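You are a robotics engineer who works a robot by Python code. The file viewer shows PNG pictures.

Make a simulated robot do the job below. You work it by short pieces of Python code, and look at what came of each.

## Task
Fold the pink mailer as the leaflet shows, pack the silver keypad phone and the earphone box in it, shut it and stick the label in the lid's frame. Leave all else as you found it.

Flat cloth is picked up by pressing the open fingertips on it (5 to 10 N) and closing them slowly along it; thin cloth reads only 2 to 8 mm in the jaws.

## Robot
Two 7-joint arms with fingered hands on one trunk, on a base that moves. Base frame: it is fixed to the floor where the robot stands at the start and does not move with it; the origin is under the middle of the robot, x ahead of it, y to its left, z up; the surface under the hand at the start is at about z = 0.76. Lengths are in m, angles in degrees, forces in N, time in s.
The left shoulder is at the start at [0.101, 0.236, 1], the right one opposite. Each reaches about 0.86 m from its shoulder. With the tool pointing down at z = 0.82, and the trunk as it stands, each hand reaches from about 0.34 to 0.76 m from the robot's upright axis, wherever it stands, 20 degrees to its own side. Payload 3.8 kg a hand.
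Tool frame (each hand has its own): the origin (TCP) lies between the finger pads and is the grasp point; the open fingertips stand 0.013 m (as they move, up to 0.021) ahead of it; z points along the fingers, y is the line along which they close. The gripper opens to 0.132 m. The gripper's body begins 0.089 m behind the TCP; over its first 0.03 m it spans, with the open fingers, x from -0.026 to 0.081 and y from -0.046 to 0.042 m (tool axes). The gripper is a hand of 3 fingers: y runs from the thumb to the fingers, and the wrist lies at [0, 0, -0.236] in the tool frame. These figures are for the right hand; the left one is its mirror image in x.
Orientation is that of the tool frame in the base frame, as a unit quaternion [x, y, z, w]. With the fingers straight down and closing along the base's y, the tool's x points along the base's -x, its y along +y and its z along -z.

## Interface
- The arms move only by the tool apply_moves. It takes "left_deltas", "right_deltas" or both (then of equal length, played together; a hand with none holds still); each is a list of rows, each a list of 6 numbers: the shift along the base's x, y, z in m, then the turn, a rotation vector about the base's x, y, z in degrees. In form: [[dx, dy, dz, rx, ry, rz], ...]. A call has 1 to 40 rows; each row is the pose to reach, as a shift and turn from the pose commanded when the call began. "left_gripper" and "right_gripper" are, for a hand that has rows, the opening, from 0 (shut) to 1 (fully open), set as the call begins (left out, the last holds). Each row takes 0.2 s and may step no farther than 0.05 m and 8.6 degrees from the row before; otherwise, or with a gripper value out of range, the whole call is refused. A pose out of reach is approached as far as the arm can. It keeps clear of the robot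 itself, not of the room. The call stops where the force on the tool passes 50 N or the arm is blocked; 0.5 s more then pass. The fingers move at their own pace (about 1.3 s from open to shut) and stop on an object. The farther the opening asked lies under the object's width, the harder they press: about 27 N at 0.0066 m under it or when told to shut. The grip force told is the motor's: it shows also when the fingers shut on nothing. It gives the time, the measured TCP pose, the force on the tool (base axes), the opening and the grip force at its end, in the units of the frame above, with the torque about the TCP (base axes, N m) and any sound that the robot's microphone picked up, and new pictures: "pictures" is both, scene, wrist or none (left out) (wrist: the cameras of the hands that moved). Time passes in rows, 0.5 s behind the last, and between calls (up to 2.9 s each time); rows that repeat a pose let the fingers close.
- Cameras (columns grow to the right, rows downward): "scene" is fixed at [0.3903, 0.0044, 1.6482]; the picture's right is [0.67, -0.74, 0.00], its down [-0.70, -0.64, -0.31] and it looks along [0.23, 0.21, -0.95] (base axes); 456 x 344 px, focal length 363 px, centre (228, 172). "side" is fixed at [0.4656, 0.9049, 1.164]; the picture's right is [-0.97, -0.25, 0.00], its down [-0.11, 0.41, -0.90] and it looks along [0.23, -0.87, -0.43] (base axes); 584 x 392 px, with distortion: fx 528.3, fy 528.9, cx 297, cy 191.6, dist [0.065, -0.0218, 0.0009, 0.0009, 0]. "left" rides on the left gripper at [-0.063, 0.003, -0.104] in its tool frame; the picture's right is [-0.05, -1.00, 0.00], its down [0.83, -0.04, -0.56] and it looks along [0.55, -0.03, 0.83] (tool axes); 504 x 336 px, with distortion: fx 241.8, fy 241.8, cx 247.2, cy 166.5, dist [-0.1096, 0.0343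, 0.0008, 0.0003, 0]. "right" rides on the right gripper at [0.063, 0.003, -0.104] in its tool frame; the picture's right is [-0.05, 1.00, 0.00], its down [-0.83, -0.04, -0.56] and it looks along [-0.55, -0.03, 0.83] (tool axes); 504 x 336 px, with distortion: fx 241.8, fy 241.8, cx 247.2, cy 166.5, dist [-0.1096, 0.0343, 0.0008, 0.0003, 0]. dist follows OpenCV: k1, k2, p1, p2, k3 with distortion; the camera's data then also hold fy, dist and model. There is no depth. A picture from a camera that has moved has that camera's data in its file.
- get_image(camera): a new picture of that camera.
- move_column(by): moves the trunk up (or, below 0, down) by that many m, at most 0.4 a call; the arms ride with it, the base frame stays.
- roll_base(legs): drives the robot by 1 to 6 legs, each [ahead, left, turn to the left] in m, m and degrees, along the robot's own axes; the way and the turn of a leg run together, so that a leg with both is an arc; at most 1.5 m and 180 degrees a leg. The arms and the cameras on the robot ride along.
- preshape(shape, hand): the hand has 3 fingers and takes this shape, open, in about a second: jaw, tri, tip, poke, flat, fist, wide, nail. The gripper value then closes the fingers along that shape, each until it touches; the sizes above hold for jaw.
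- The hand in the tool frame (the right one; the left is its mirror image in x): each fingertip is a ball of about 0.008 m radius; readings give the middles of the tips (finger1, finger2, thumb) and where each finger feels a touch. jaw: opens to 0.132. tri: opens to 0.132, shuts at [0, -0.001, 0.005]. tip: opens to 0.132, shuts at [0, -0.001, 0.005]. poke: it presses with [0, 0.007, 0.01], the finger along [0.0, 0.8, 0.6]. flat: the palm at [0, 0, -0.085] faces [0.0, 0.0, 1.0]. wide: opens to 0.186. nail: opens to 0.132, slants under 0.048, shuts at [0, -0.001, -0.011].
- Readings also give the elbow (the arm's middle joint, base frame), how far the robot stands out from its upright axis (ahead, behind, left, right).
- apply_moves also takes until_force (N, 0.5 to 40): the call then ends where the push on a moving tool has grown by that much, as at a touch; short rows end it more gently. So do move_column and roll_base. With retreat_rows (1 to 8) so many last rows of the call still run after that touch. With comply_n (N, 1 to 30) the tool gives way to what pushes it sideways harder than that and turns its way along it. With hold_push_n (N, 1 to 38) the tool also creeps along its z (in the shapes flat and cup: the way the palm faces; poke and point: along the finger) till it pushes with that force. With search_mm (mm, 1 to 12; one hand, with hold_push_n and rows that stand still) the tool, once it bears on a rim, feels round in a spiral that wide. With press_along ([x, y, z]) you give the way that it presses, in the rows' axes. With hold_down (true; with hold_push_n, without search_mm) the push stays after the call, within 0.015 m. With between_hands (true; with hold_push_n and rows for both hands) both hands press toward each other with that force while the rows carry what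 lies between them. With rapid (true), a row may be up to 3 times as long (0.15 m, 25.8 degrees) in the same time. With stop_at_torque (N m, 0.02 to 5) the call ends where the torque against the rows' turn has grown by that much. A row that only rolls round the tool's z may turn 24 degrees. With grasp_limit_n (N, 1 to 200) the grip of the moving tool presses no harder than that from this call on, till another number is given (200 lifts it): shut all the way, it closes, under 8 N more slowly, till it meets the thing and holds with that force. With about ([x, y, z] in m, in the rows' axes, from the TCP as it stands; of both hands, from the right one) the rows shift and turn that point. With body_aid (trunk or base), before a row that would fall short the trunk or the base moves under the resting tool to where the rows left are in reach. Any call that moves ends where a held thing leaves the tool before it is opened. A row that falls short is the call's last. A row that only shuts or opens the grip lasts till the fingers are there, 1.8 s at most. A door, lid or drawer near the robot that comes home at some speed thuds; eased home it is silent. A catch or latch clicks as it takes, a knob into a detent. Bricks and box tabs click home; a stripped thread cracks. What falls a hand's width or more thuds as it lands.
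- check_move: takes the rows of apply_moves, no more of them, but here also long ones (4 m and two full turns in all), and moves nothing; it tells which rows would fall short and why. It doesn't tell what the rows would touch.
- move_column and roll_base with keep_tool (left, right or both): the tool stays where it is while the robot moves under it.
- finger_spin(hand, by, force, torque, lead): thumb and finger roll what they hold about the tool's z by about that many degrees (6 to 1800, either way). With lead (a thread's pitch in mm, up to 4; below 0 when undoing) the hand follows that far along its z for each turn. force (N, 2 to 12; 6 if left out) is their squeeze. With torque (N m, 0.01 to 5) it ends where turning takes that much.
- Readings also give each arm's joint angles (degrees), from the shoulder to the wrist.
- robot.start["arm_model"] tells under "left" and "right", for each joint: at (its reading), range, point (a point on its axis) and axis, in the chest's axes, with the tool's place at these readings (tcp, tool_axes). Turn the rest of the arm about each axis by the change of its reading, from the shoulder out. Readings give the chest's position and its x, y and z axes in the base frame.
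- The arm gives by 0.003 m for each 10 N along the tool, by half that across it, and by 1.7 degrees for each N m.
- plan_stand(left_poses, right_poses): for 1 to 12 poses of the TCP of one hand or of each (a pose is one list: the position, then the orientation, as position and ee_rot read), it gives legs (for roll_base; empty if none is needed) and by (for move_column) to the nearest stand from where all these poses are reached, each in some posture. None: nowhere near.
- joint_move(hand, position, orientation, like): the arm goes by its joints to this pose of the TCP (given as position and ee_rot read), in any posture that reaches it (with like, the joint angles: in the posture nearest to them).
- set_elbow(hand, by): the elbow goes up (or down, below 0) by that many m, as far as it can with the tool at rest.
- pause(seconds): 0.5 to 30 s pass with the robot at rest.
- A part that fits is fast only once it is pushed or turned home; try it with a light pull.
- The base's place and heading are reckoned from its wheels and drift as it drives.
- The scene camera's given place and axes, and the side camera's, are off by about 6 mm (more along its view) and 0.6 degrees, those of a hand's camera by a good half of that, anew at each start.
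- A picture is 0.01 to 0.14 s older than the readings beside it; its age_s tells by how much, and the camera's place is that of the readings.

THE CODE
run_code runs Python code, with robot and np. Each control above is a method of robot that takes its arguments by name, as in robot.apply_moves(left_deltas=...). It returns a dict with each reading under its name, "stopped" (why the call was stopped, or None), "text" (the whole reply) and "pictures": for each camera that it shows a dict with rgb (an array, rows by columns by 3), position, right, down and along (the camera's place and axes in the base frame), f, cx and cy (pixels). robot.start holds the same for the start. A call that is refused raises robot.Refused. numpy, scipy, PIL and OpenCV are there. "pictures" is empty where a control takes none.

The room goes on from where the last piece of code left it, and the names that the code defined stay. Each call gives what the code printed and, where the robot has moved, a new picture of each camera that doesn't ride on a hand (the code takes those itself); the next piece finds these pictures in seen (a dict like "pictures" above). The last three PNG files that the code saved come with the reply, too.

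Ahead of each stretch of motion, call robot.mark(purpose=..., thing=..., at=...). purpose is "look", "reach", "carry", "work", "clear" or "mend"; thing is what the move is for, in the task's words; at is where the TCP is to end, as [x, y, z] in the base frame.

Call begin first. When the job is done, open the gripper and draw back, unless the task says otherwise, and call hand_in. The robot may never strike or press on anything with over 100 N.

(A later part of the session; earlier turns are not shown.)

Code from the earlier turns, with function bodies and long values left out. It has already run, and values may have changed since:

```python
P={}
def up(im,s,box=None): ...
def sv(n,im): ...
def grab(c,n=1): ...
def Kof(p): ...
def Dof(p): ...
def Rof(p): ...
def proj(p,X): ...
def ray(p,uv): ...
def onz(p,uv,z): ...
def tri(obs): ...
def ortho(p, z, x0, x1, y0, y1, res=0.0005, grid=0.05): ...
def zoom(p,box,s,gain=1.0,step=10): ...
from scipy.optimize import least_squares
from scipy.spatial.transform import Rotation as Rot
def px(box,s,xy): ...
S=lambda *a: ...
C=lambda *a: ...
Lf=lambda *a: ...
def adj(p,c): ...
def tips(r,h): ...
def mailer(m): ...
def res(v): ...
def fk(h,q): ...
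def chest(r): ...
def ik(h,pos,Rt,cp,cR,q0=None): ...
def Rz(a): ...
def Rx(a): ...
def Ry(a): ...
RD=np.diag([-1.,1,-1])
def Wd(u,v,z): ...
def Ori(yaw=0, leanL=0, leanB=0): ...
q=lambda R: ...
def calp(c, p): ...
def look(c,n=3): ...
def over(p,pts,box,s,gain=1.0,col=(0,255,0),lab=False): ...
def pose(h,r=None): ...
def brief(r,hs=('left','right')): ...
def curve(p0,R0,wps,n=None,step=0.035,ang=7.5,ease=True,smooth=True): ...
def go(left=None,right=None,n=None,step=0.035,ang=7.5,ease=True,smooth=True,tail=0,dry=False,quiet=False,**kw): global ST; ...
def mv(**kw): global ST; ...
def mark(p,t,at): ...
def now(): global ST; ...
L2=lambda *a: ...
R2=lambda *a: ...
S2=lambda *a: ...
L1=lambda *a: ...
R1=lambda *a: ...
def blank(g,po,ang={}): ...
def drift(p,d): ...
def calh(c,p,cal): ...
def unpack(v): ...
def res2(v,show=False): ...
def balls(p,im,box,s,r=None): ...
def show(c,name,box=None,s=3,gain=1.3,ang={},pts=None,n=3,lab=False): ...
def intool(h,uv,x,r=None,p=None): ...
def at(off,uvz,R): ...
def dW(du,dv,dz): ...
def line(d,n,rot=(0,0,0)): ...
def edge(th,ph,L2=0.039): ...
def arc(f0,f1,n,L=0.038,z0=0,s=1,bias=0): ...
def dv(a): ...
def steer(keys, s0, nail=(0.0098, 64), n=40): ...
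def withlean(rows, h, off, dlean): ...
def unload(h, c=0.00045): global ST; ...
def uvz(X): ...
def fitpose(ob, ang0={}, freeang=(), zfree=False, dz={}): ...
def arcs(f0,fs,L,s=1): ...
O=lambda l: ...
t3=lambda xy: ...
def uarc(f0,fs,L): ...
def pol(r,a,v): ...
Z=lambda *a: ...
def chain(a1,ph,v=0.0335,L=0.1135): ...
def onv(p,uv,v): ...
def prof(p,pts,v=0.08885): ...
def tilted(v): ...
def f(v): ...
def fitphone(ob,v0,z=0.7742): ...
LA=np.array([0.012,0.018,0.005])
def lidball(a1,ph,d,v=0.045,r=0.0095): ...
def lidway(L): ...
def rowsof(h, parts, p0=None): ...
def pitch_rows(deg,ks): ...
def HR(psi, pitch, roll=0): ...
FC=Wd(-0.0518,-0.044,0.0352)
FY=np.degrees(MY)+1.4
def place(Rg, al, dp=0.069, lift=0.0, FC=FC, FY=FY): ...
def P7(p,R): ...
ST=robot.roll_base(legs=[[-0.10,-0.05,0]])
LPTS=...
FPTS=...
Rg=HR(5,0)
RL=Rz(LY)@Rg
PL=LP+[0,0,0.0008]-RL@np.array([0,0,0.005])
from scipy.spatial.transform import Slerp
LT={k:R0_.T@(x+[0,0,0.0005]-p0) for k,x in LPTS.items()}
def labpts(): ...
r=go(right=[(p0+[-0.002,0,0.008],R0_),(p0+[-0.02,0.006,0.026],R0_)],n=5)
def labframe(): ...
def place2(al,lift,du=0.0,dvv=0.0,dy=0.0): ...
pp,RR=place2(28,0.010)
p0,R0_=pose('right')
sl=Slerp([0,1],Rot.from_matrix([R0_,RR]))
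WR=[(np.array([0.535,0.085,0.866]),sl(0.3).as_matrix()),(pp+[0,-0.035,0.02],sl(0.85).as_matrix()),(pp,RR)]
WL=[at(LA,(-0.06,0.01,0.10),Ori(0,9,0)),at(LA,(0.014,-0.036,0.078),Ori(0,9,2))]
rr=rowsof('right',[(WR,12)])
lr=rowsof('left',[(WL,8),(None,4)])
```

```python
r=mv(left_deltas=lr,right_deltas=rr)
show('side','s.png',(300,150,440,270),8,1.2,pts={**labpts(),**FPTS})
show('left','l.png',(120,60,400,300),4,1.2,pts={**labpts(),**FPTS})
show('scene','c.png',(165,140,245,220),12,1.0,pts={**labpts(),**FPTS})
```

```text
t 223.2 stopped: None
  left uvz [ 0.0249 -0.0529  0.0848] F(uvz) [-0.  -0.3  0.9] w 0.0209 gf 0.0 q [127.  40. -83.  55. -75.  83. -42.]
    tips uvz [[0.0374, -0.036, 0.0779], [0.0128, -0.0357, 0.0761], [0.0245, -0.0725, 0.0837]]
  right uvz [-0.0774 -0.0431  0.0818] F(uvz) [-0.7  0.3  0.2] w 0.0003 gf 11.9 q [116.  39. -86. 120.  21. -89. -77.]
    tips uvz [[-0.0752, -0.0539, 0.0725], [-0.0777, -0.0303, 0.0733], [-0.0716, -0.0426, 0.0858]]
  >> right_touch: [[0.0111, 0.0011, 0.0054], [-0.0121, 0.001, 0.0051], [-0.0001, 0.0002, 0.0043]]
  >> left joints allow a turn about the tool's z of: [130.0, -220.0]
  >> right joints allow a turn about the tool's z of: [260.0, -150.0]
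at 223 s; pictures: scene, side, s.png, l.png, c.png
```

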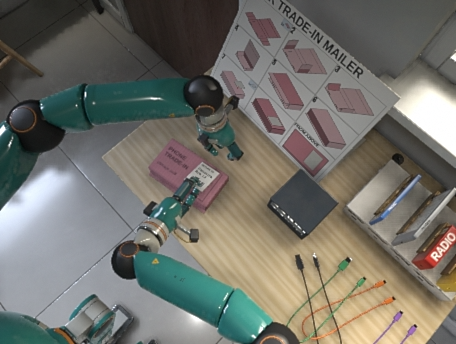

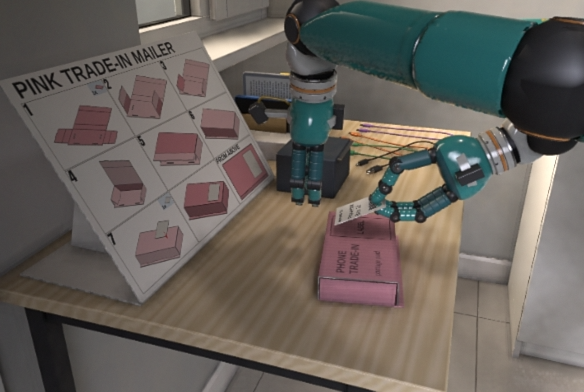

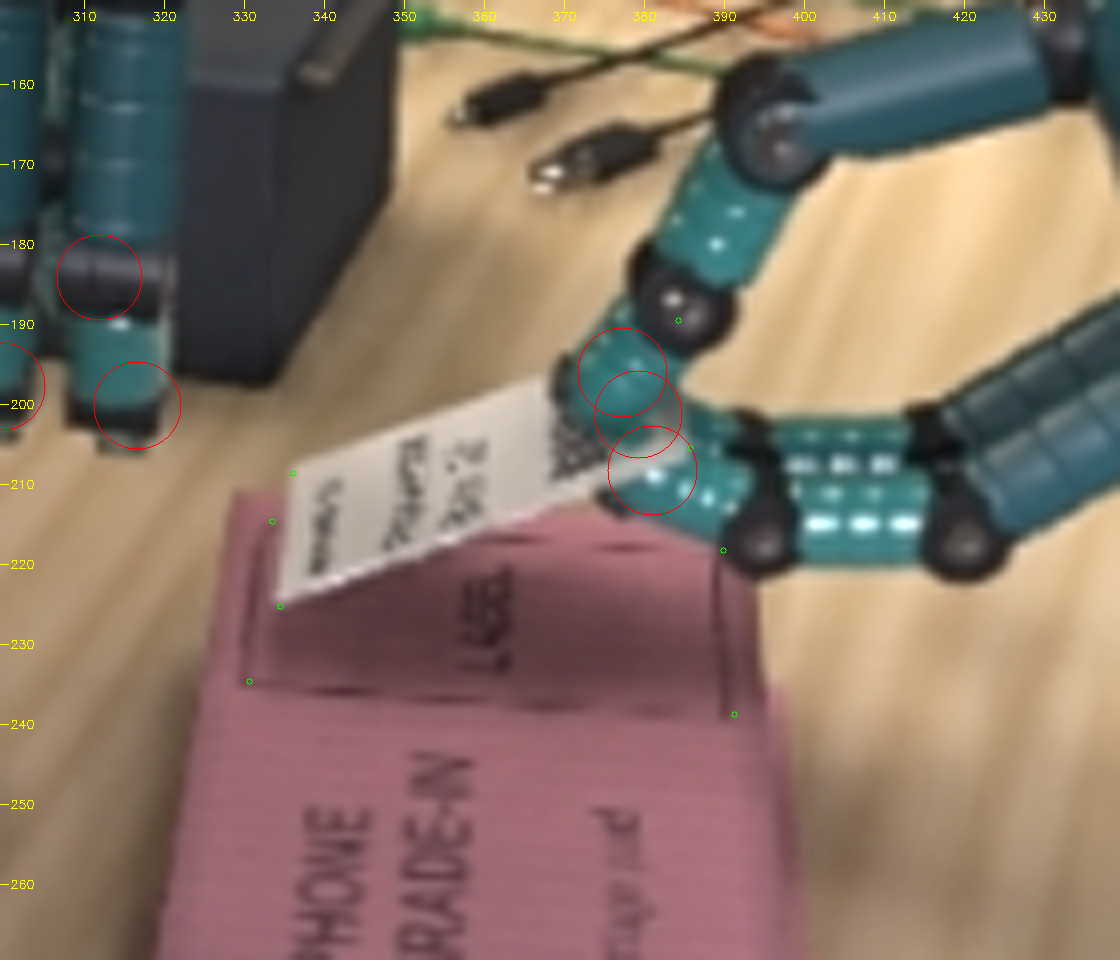

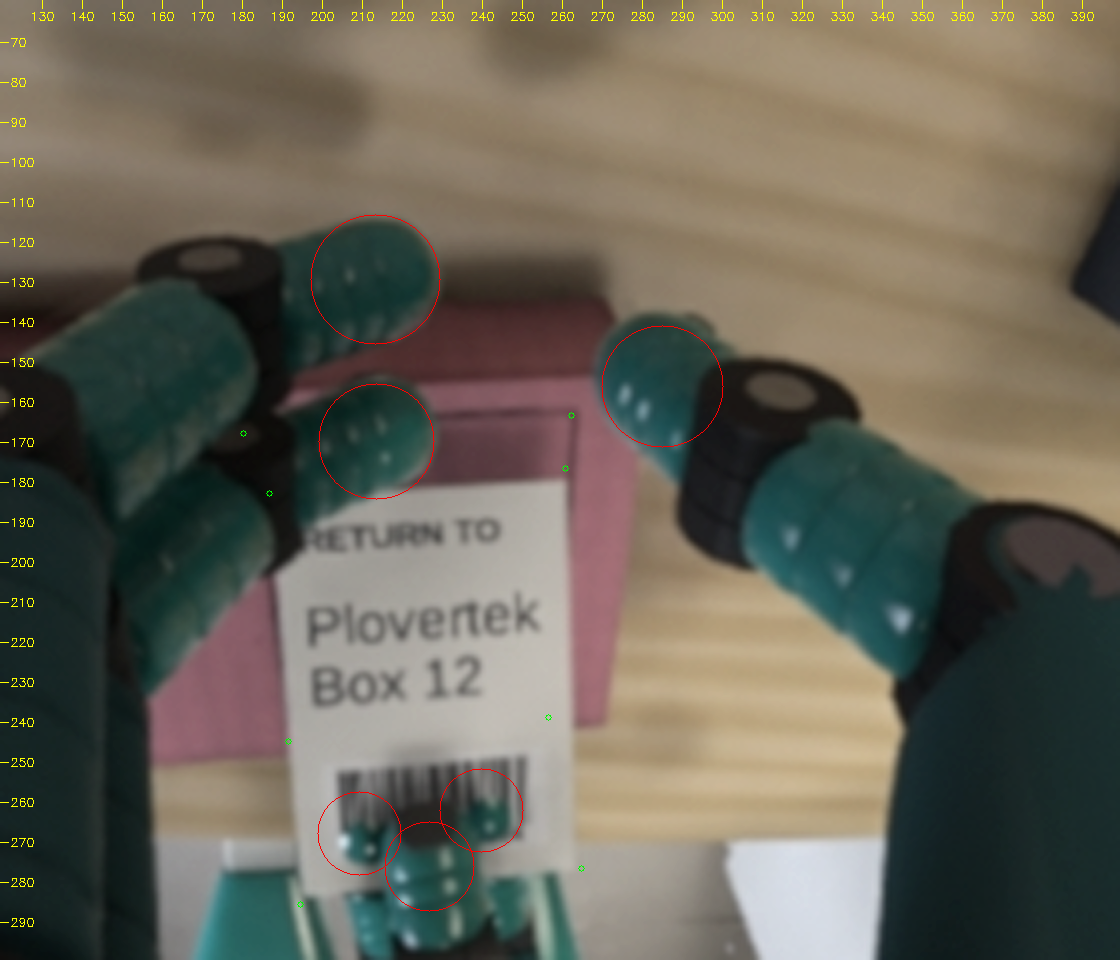

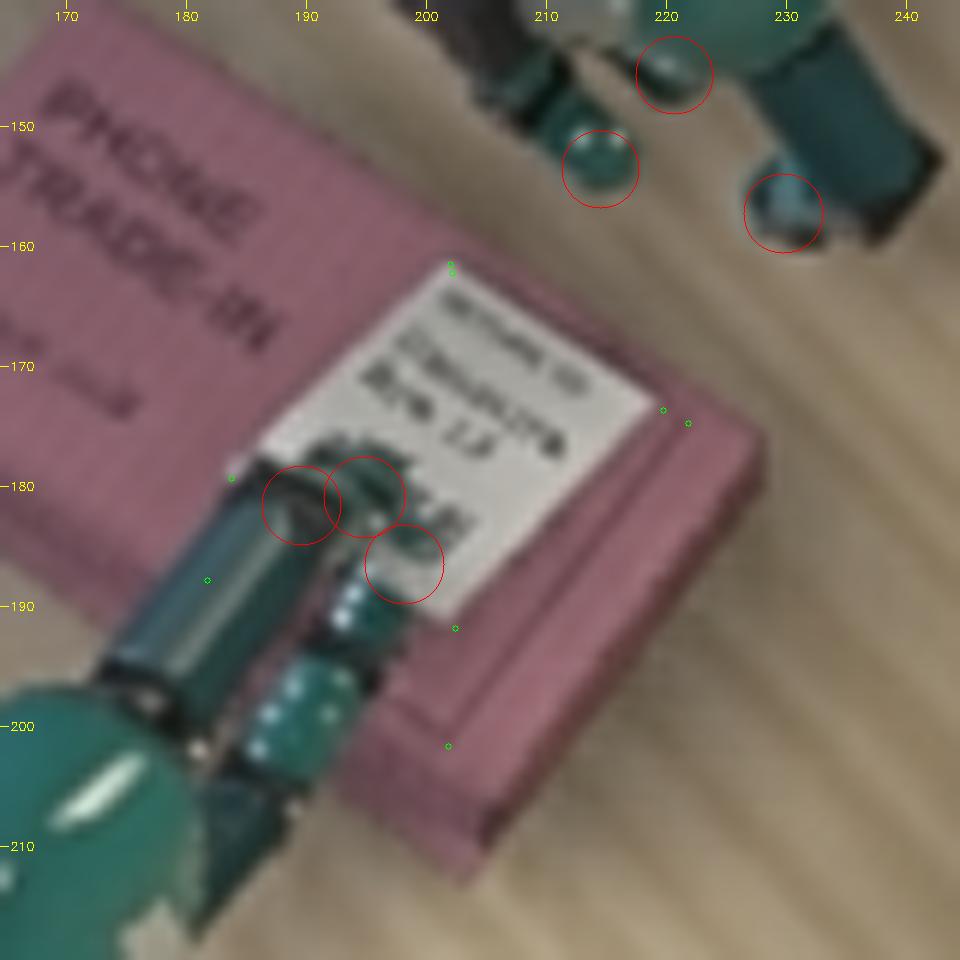

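```python
show('side','s.png',(322,195,402,247),14,1.2,pts={},n=8)
show('left','l.png',(180,145,290,295),7,1.2,pts={},n=6)
show('scene','c.png',(175,152,235,215),16,1.1,pts={},n=8)
```

```text
at 223 s; pictures: s.png, l.png, c.png
```

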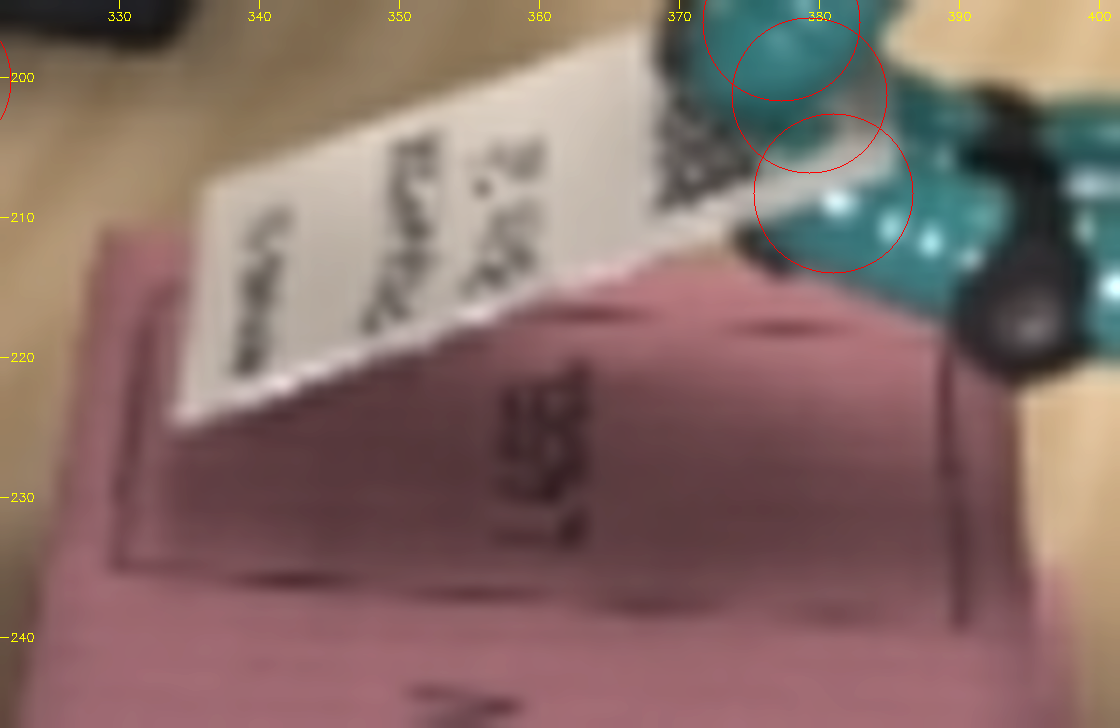

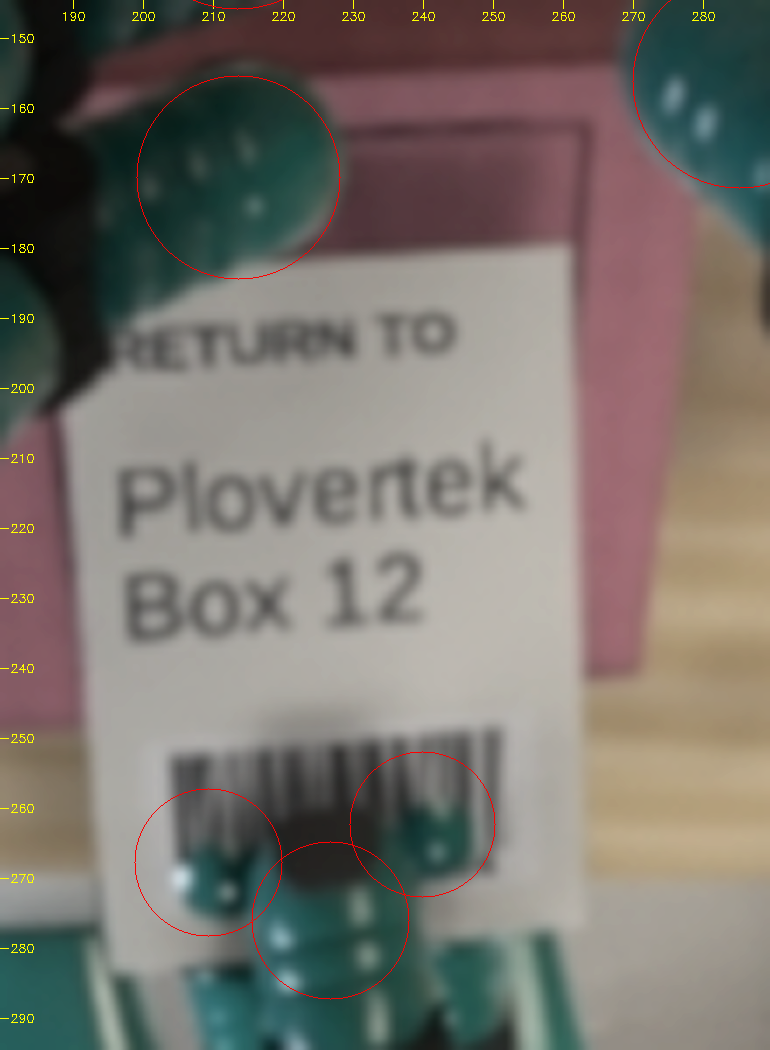

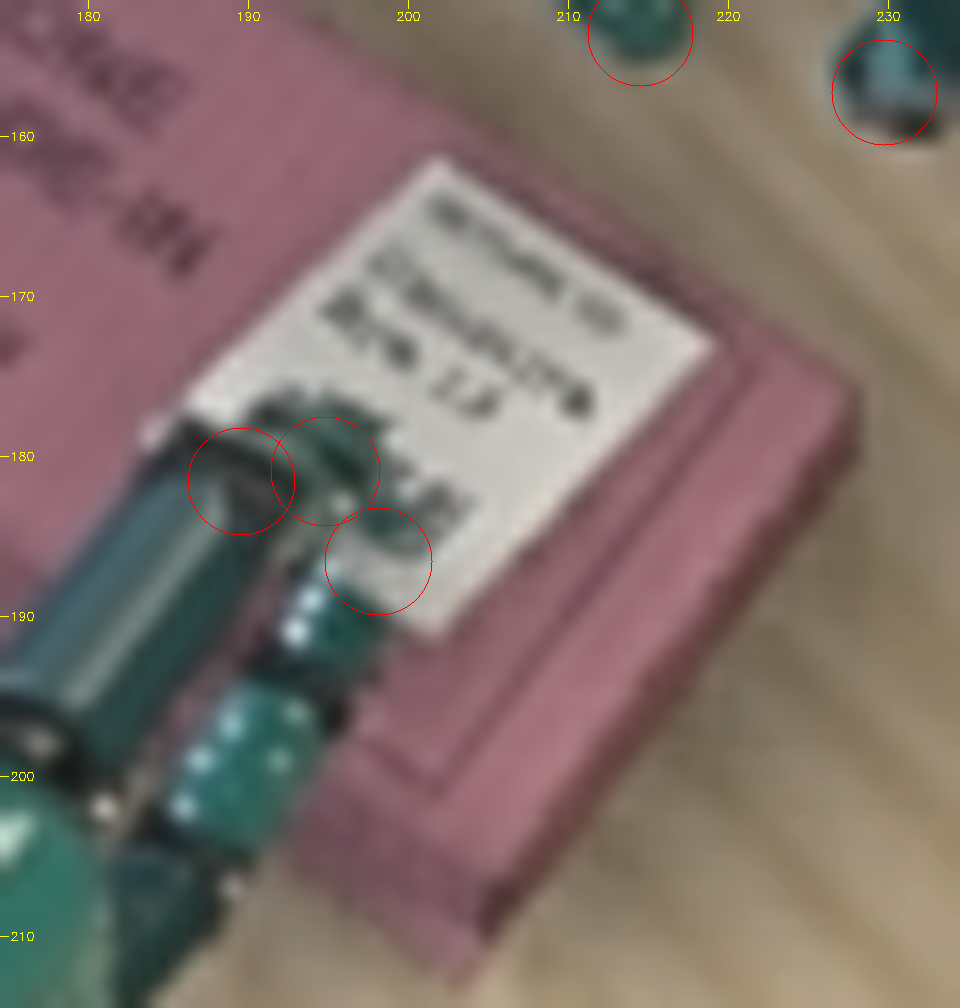

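```python
def rect(c,R,L,W,pre=''): return {pre+k:c+R@np.array([a*L/2,b*W/2,0]) for k,(a,b) in dict(FL=(1,1),FR=(1,-1),NL=(-1,1),NR=(-1,-1)).items()}
def model(v):
    c=FC+Rz(FY)@v[0:3]; Rl=Rz(FY+v[3])@Ry(v[4])@Rx(v[5])
    B=rect(c,Rl,v[6],v[7]); B.update(rect(FC+Rz(FY)@v[8:11],Rz(FY+v[11]),v[12],v[13],'f')); return B
OB=[('side',dict(FL=(333.6,225.1),FR=(335.8,207.7),NL=(386,206.3),fFL=(329.8,235),fNL=(390.2,239.2),fNR=(388.8,218.6),fFR=(332.4,214.8))),
    ('left',dict(FR=(261,179.3),NR=(263.2,277.4),NL=(195,283.8),fFR=(263.4,162))),
    ('scene',dict(FL=(201.8,161),FR=(219.3,173),NR=(201.7,191.8),NL=(183,178.7),fNR=(201.6,201.4),fFR=(221.9,174.1)))]
LN=[('left',(188.7,205),'FL','NL'),('left',(222,181.7),'FL','FR'),('left',(230,163.7),'fFL','fFR'),('left',(187.7,206),'fFL','fNL'),('left',(262,186),'fFR','fNR')]
def f(v):
    B=model(v); off={'side':0,'scene':0,'left':v[14:16]}; e=[]
    for c,o in OB: e+=list((proj(P[c],[B[k] for k in o])+off[c]-np.array(list(o.values()))).ravel()*(0.6 if c=='left' else 1))
    for c,uv,a,b in LN:
        q=proj(P[c],[B[a]+(B[b]-B[a])*t for t in np.linspace(0,1,41)])+off[c]; i=min(np.argmin(np.linalg.norm(q-uv,axis=1)),39); d=q[i+1]-q[i]; d/=np.linalg.norm(d); w=np.array(uv)-q[i]; e.append(0.6*(d[0]*w[1]-d[1]*w[0]))
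    return np.r_[e,v[14:16]*0.2,v[10]*300]
s=least_squares(f,[0.005,0,0.03,0,28,0,0.077,0.053,0,0,0,0,0.084,0.061,0,0],x_scale=[.001]*3+[1]*3+[.001]*5+[1,.001,.001,1,1])
v=s.x; print(v.round(4),np.sqrt(np.mean(s.fun**2)).round(2)); B=model(v)
fc=FC+Rz(FY)@v[8:11]; Rf=Rz(FY+v[11])
for k in ('FL','FR','NL','NR'): print(k,(Rf.T@(B[k]-fc)).round(4),(Rf.T@(labpts()[k]-fc)).round(4))
```

```text
[ 0.0037  0.0011  0.031  -0.2938 25.4137 -0.5195  0.0768  0.0521  0.0014  0.0006 -0.0002 -0.0245  0.084   0.0606  2.2435  0.217 ] 0.25
FL [0.037  0.0264 0.0146] [0.0359 0.025  0.0128]
FR [ 0.037  -0.0257  0.015 ] [ 0.0367 -0.0278  0.0123]
NL [-0.0323  0.0267  0.0475] [-0.0325  0.0253  0.0487]
NR [-0.0324 -0.0254  0.0479] [-0.0317 -0.028   0.0482]
at 223 s; pictures: none, as the robot has not moved
```

```python
p0,R0_=pose('right')
LT={k:R0_.T@(B[k]-p0) for k in ('FL','FR','NL','NR')}
FC=fc.copy(); FY=FY+v[11]; FPTS={k:B[k] for k in B if k[0]=='f'}
kn=Wd(*onv(P['side'],(395,217.7),-0.021)); KN=R0_.T@(kn-p0); print('knuckle',np.ravel(uvz(kn)),KN)
for al in (25.4,28,30):
    pp,RR=place2(al,0.0,du=-0.0007); print(al,'knuckle',np.ravel(uvz(pp+RR@KN)).round(4),'tcp',np.ravel(uvz(pp)).round(4))
print('far edge',np.ravel(uvz(FC+Rz(FY)@np.array([0.0377,0,0]))),'front edge',np.ravel(uvz(FC+Rz(FY)@np.array([-0.048,0,0]))))
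```

```text
knuckle [-0.0973 -0.021   0.0652] [-0.0233  0.0237 -0.0076]
25.4 knuckle [-0.0966 -0.0215  0.0506] tcp [-0.0767 -0.0437  0.067 ]
28 knuckle [-0.0958 -0.0215  0.0543] tcp [-0.0752 -0.0437  0.0699]
30 knuckle [-0.0951 -0.0215  0.0572] tcp [-0.0739 -0.0437  0.072 ]
far edge [-0.0128 -0.0424  0.035 ] front edge [-0.0984 -0.0445  0.035 ]
at 223 s; pictures: none, as the robot has not moved
```

```python
pp,RR=place2(25.4,0.0,du=-0.0007)
WL=[at(LA,(-0.008,-0.041,0.070),Ori(0,9,3)),at(LA,(-0.0175,-0.0425,0.0555),Ori(0,9,3))]
mark('carry','label',pp)
r=mv(right_deltas=rowsof('right',[([(pp,RR)],4),(None,2)]),left_deltas=rowsof('left',[(WL,6)]))
show('side','s.png',(312,175,412,257),11,1.2,pts={**labpts(),**FPTS},n=6)
show('scene','c.png',(175,152,235,215),16,1.1,pts={**labpts(),**FPTS},n=6)
show('right','r.png',(170,20,400,260),4,1.3,pts={**labpts(),**FPTS})
for k,x in labpts().items(): print(k,(Rz(FY).T@(x-FC)).round(4))
```

```text
t 224.8 stopped: None
  left uvz [-0.0037 -0.0586  0.064 ] F(uvz) [0.5 0.2 0. ] w 0.0209 gf 0.0 q [126.  44. -84.  68. -78.  79. -33.]
    tips uvz [[0.009, -0.0416, 0.0575], [-0.0155, -0.0413, 0.0551], [-0.004, -0.0782, 0.0628]]
  right uvz [-0.0769 -0.0442  0.0673] F(uvz) [0.9 0.2 0.5] w 0.0003 gf 11.8 q [116.  39. -88. 119.  20. -88. -75.]
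    tips uvz [[-0.0748, -0.0549, 0.0579], [-0.0772, -0.0313, 0.0588], [-0.0711, -0.0437, 0.0713]]
  >> right_touch: [[0.0102, 0.0009, 0.0048], [-0.0124, 0.0017, 0.0044], [-0.0009, -0.0002, 0.0043]]
  >> left joints allow a turn about the tool's z of: [140.0, -210.0]
  >> right joints allow a turn about the tool's z of: [260.0, -160.0]
FL [0.0374 0.0255 0.    ]
FR [ 0.0373 -0.0266  0.0001]
NL [-0.0318  0.0256  0.0332]
NR [-0.0319 -0.0265  0.0333]
at 225 s; pictures: scene, side, s.png, c.png, r.png
```

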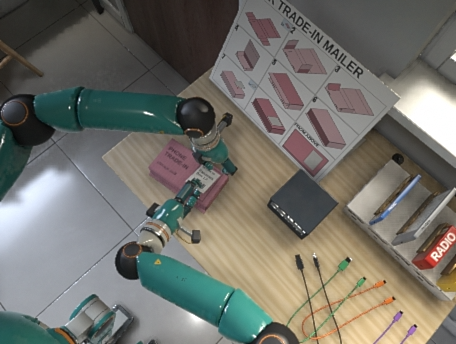

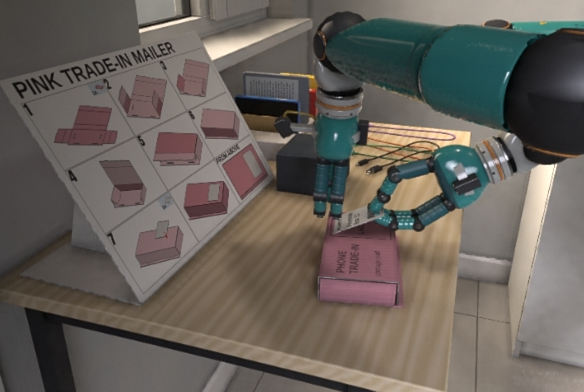

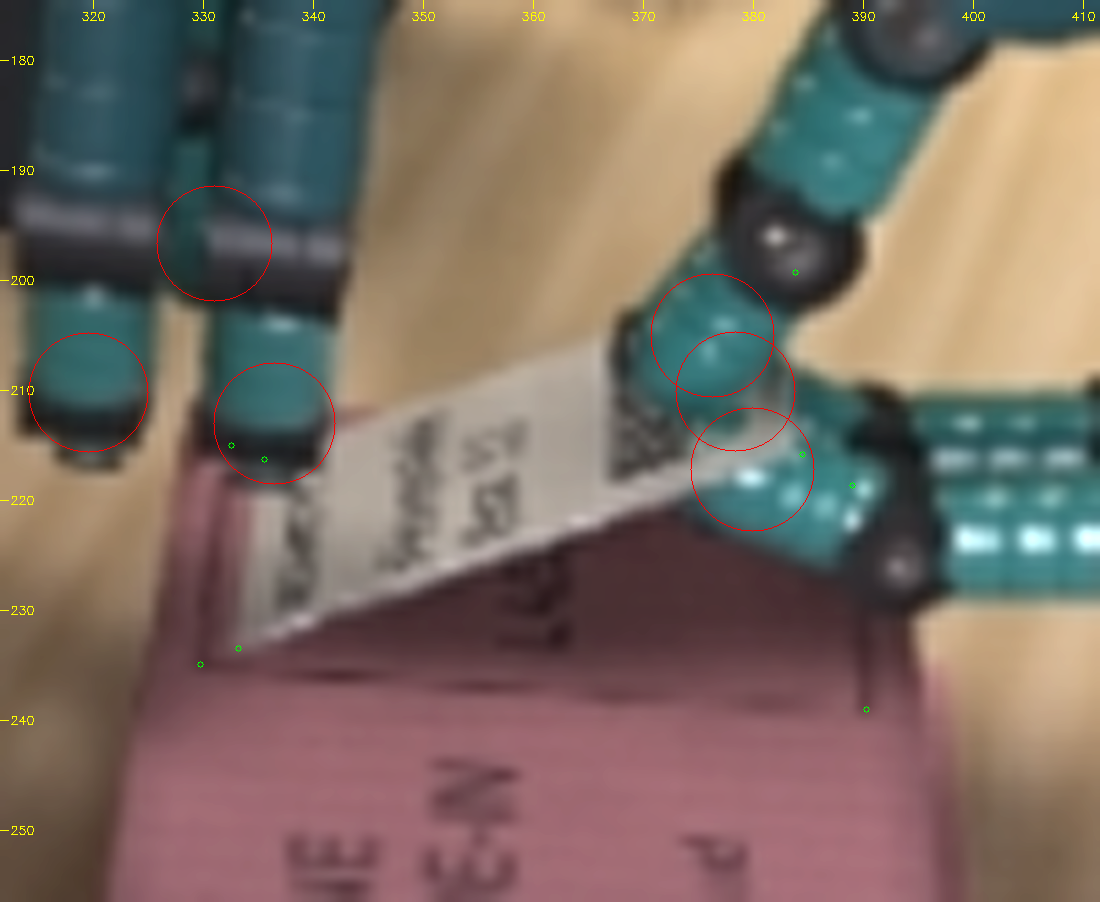

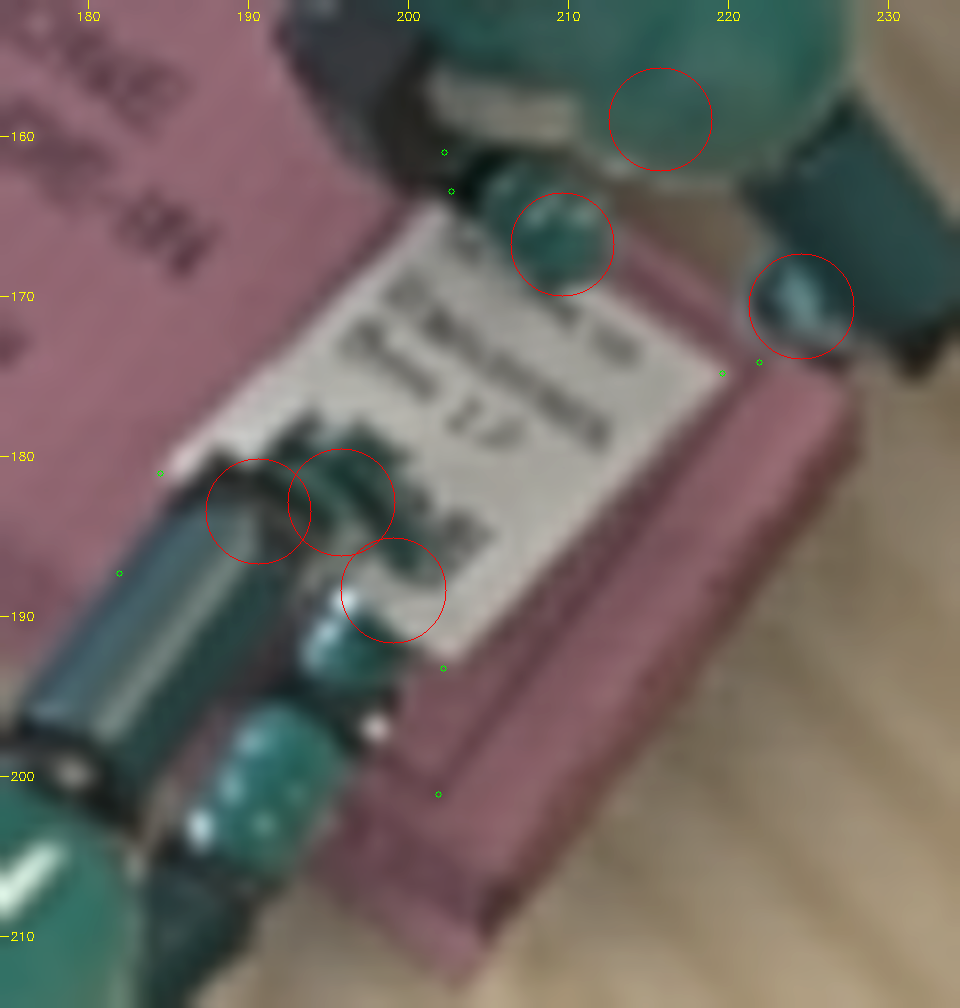

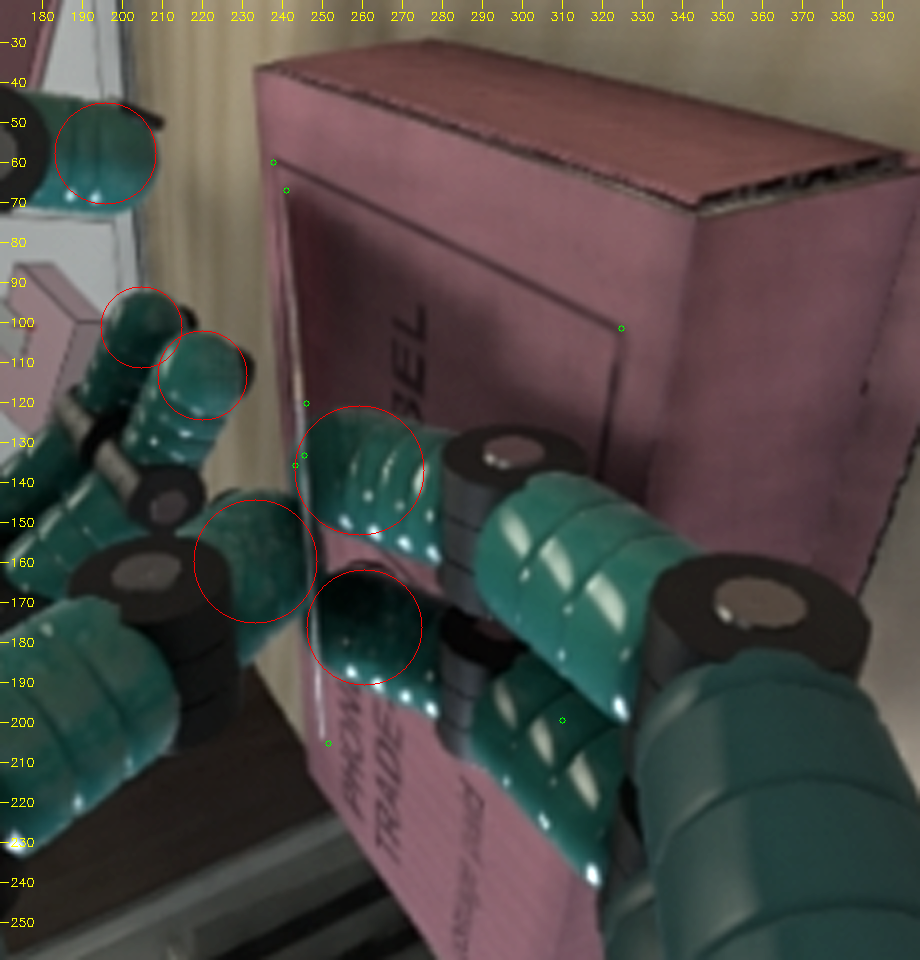

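```python
d=dW(-0.004,0,-0.004)
mark('work','press the label on',pose('left')[0]+d+[0,0,-0.003])
r=mv(left_deltas=[[float(d[0]),float(d[1]),z,0,0,0] for z in (-0.002,-0.004,-0.004,-0.004)],hold_push_n=4,press_along=[0,0,-1],hold_down=True)
show('side','s.png',(312,175,412,257),11,1.2,pts={**labpts(),**FPTS},n=6)
show('right','r.png',(170,20,400,260),4,1.3,pts={**labpts(),**FPTS})
```

```text
t 225.7 stopped: None
  left uvz [-0.0072 -0.0576  0.0569] F(uvz) [-0.2  1.4  3.7] w 0.0209 gf 0.0 q [125.  45. -84.  70. -78.  78. -32.]
    tips uvz [[0.0055, -0.0407, 0.0504], [-0.0187, -0.0421, 0.049], [-0.0075, -0.0772, 0.0557]]
  right uvz [-0.0772 -0.044   0.0672] F(uvz) [-0.7  0.5 -0.4] w 0.0003 gf 12.6 q [116.  39. -88. 119.  20. -88. -75.]
    tips uvz [[-0.074, -0.0552, 0.0591], [-0.0785, -0.0313, 0.0592], [-0.0714, -0.0435, 0.0712]]
  >> left_mean force: [0.46, 1.0, 2.67]
  >> left_still pressing with: 4
  >> left_touch: [-, [0.0154, 0.0158, 0.0145], -]
  >> right_mean force: [-0.19, -0.14, -0.29]
  >> right_touch: [[0.0111, 0.0008, 0.0049], [-0.0121, 0.001, 0.004], [-0.0004, -0.0007, 0.0041]]
  >> left joints allow a turn about the tool's z of: [140.0, -210.0]
at 226 s; pictures: scene, side, s.png, r.png
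```

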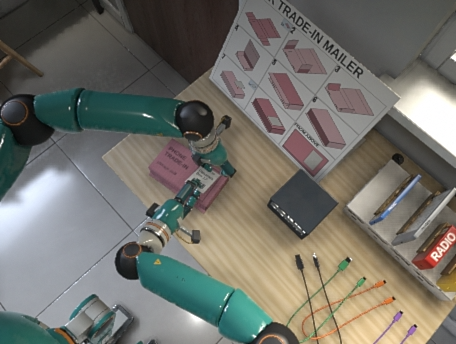

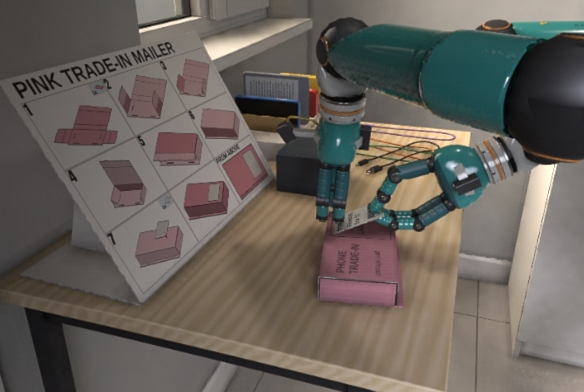

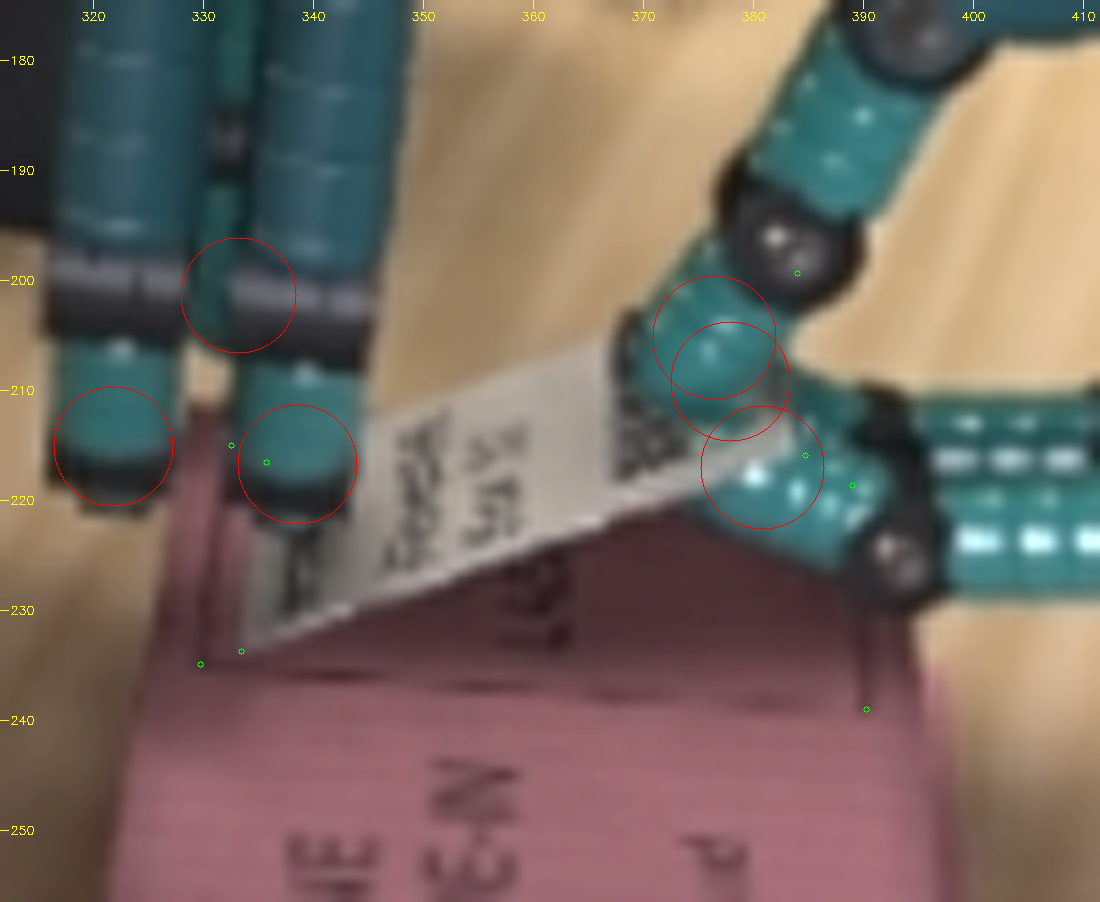

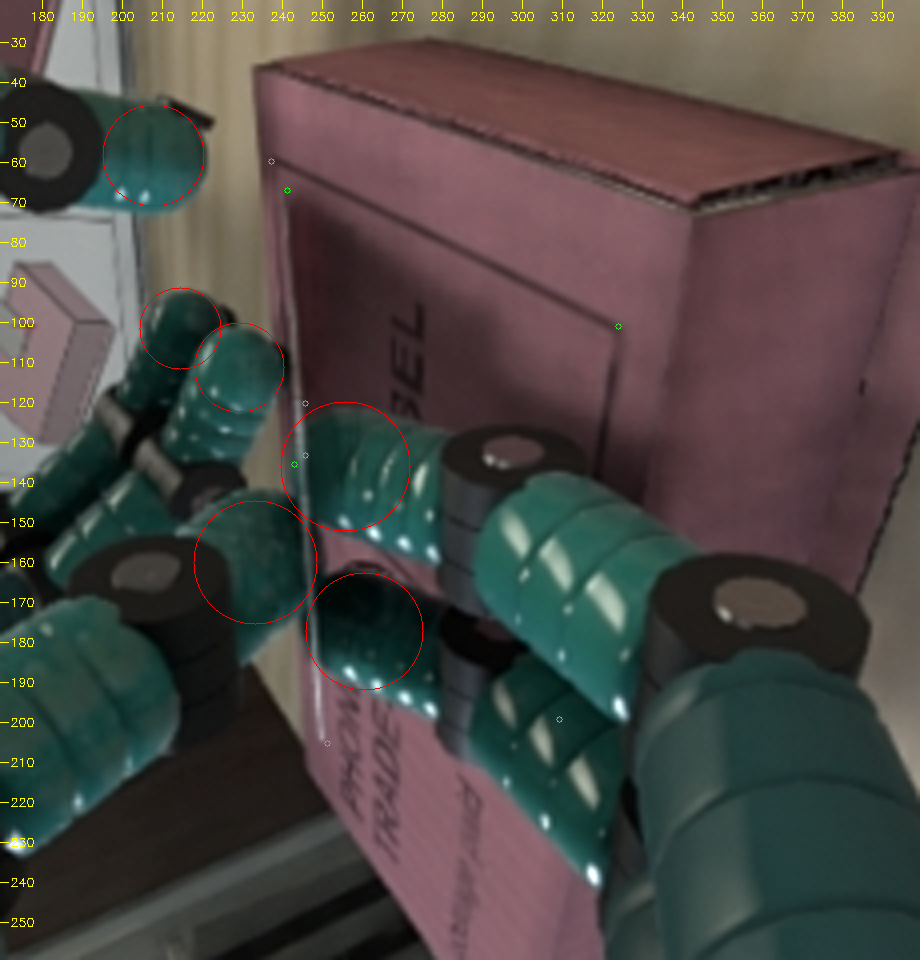

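```python
p0,R0_=pose('right')
ds=[(0,0),(0,0),(-0.004,0),(-0.010,-0.0005),(-0.017,-0.001),(-0.026,0),(-0.042,0.004),(-0.058,0.010)]
mark('clear','label',p0+dW(-0.058,0,0.01))
r=mv(right_deltas=[[float(x) for x in dW(a,0,b)]+[0,0,0] for a,b in ds],right_gripper=0.09)
FL_=rect(FC,Rz(FY),0.0768,0.0521)
show('side','s.png',(312,175,412,257),11,1.2,pts={**FL_,**FPTS},n=6)
show('scene','c.png',(175,152,235,215),16,1.1,pts={**FL_,**FPTS},n=6)
show('right','r.png',(150,20,380,260),4,1.1,pts={**FL_,**FPTS})
```

```text
t 229.4 stopped: None
  left uvz [-0.0103 -0.0569  0.0534] F(uvz) [-0.4  2.6  3.9] w 0.0205 gf 0.0 q [125.  45. -84.  70. -78.  78. -32.]
    tips uvz [[0.0024, -0.0399, 0.0469], [-0.0218, -0.0414, 0.0455], [-0.0107, -0.0765, 0.0522]]
  right uvz [-0.1339 -0.0432  0.0754] F(uvz) [-0.3  0.   0.6] w 0.0114 gf 0.1 q [ 116.   37.  -87.  129.   20. -100.  -72.]
    tips uvz [[-0.1352, -0.054, 0.0593], [-0.1363, -0.0307, 0.0606], [-0.1231, -0.043, 0.0863]]
  >> left_still pressing with: 4
  >> left_touch: [-, [0.0165, 0.0156, 0.0134], -]
  >> right joints allow a turn about the tool's z of: [260.0, -150.0]
at 229 s; pictures: scene, side, s.png, c.png, r.png
```

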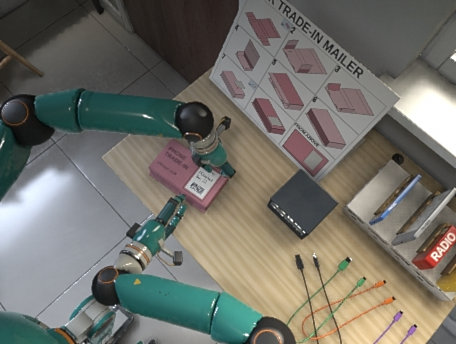

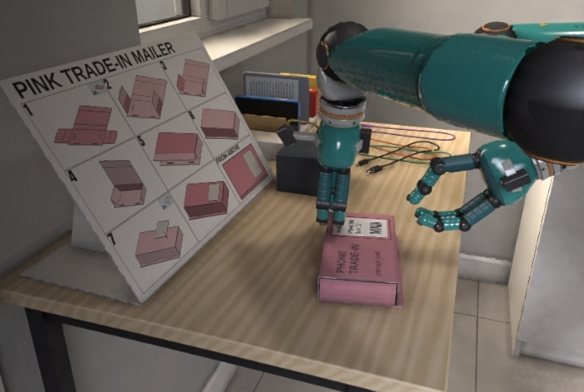

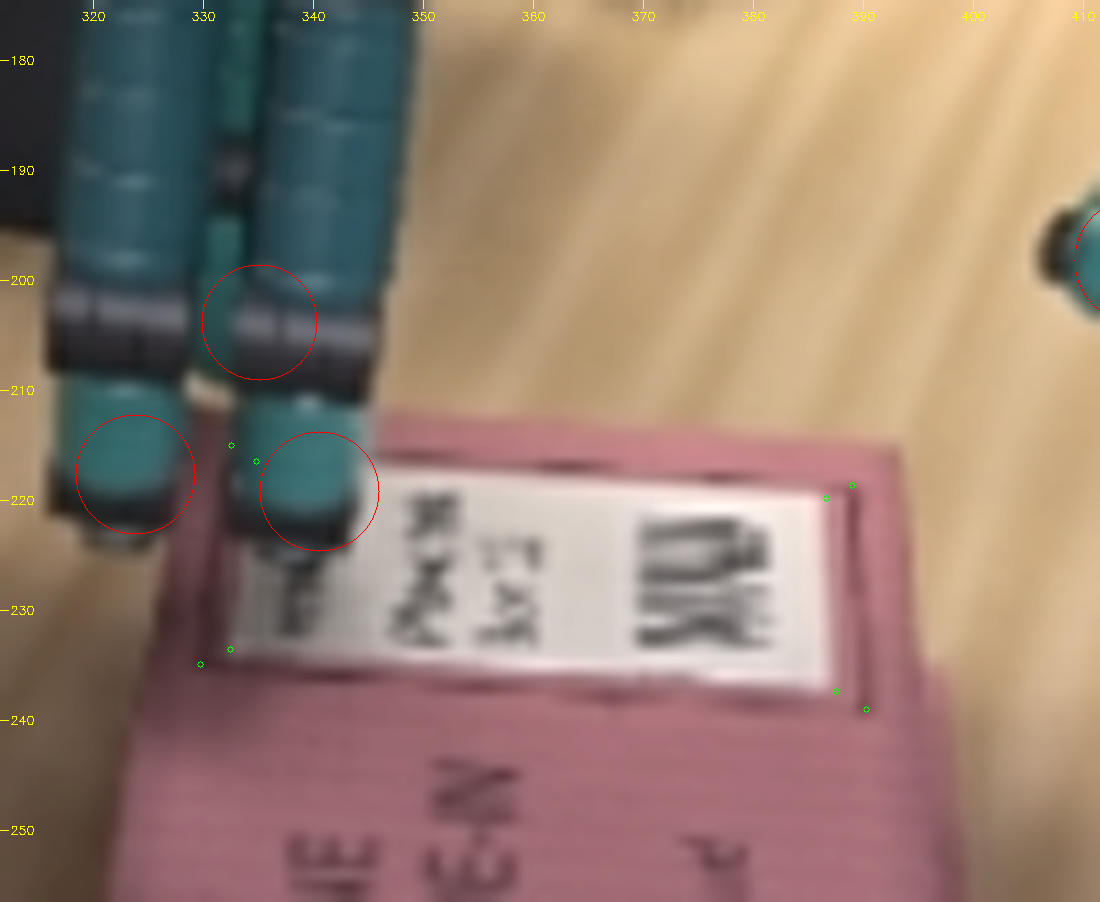

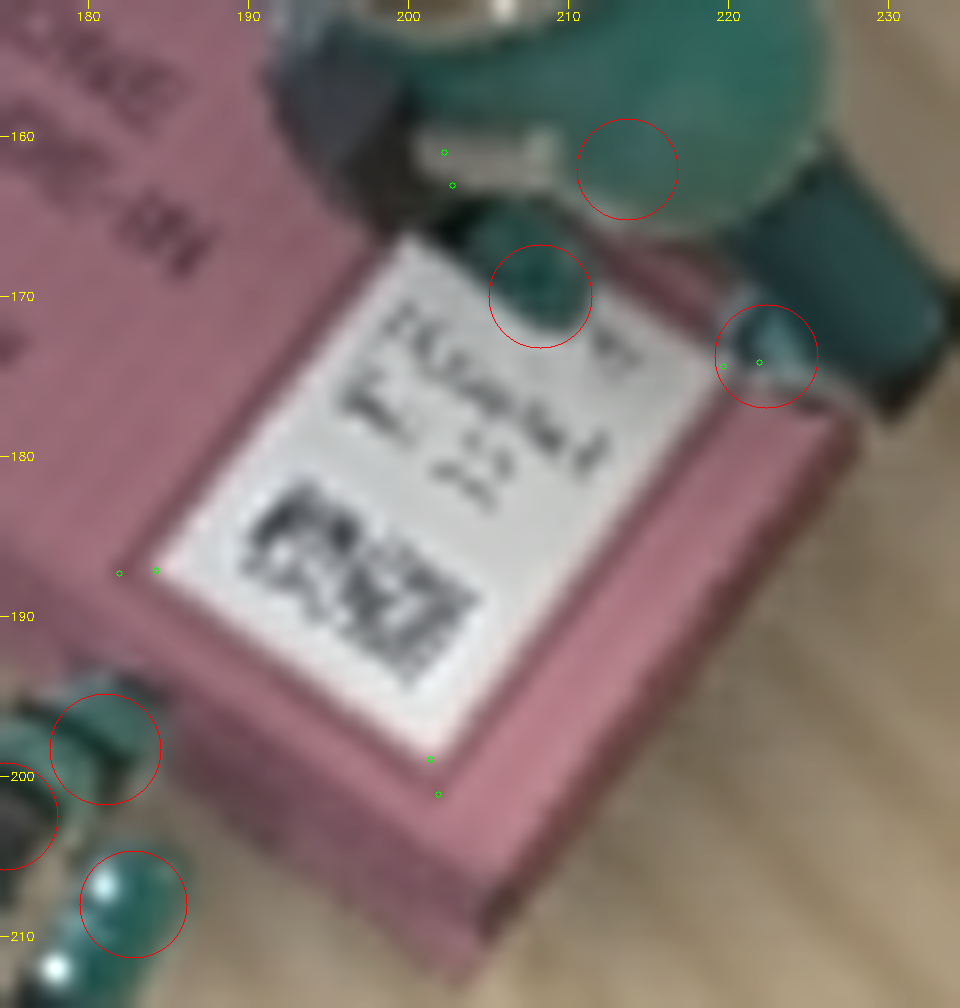

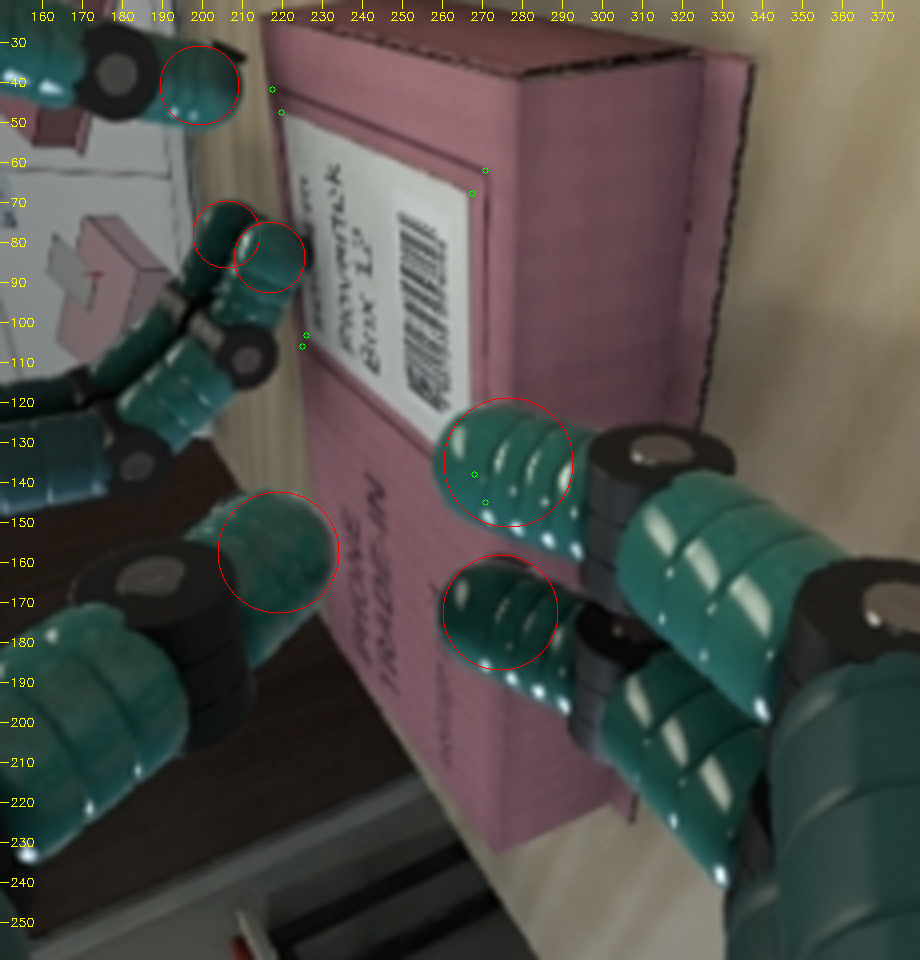

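```python
unload('left',0.0003)
p0,R0_=pose('right')
Rl=Rz(FY)@Rx(1.5)@RD
def onlab(x,z): return FC+Rz(FY)@np.array([x,0.0005,z])
WL=[(pose('left')[0]+[0,0,0.008],Ori(0,7,2)),(onlab(0.0195,0.021),Rl),(onlab(0.0195,0.0165),Rl)]
WR=[(p0+dW(-0.035,-0.05,0.035),R0_)]
mark('work','press the label on',WL[-1][0])
r=go(left=WL,right=WR,n=5,right_gripper=0.7,quiet=True); print(r['left_wrist_force'],r['stopped'])
r=mv(left_deltas=[[0,0,-0.002,0,0,0]]*6,hold_push_n=11,press_along=[0,0,-1])
show('side','s.png',(312,175,412,257),11,1.2,pts={**FL_,**FPTS},n=6)
```

```text
[0.3, 0.2, 0.3] None
t 232.5 stopped: None
  left uvz [-0.0299 -0.0448  0.0497] F(uvz) [ 1.9  0.9 12.4] w 0.0167 gf 0.0 q [127.  42. -87.  69. -78.  86. -28.]
    tips uvz [[-0.018, -0.0266, 0.0453], [-0.0425, -0.027, 0.0434], [-0.0288, -0.0621, 0.0447]]
  right uvz [-0.1699 -0.0934  0.1099] F(uvz) [0.  0.4 0. ] w 0.0909 gf 0.0 q [ 117.   45.  -83.  142.   25. -104.  -71.]
    tips uvz [[-0.1889, -0.1051, 0.0588], [-0.1915, -0.0804, 0.0597], [-0.1403, -0.0928, 0.1569]]
  >> left_mean force: [0.71, 0.39, 11.36]
  >> left_touch: [-, [0.0151, 0.017, 0.0156], [0.004, -0.0207, 0.0146]]
  >> right_mean force: [0.04, 0.05, 0.02]
  >> left joints allow a turn about the tool's z of: [140.0, -200.0]
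at 232 s; pictures: scene, side, s.png
```

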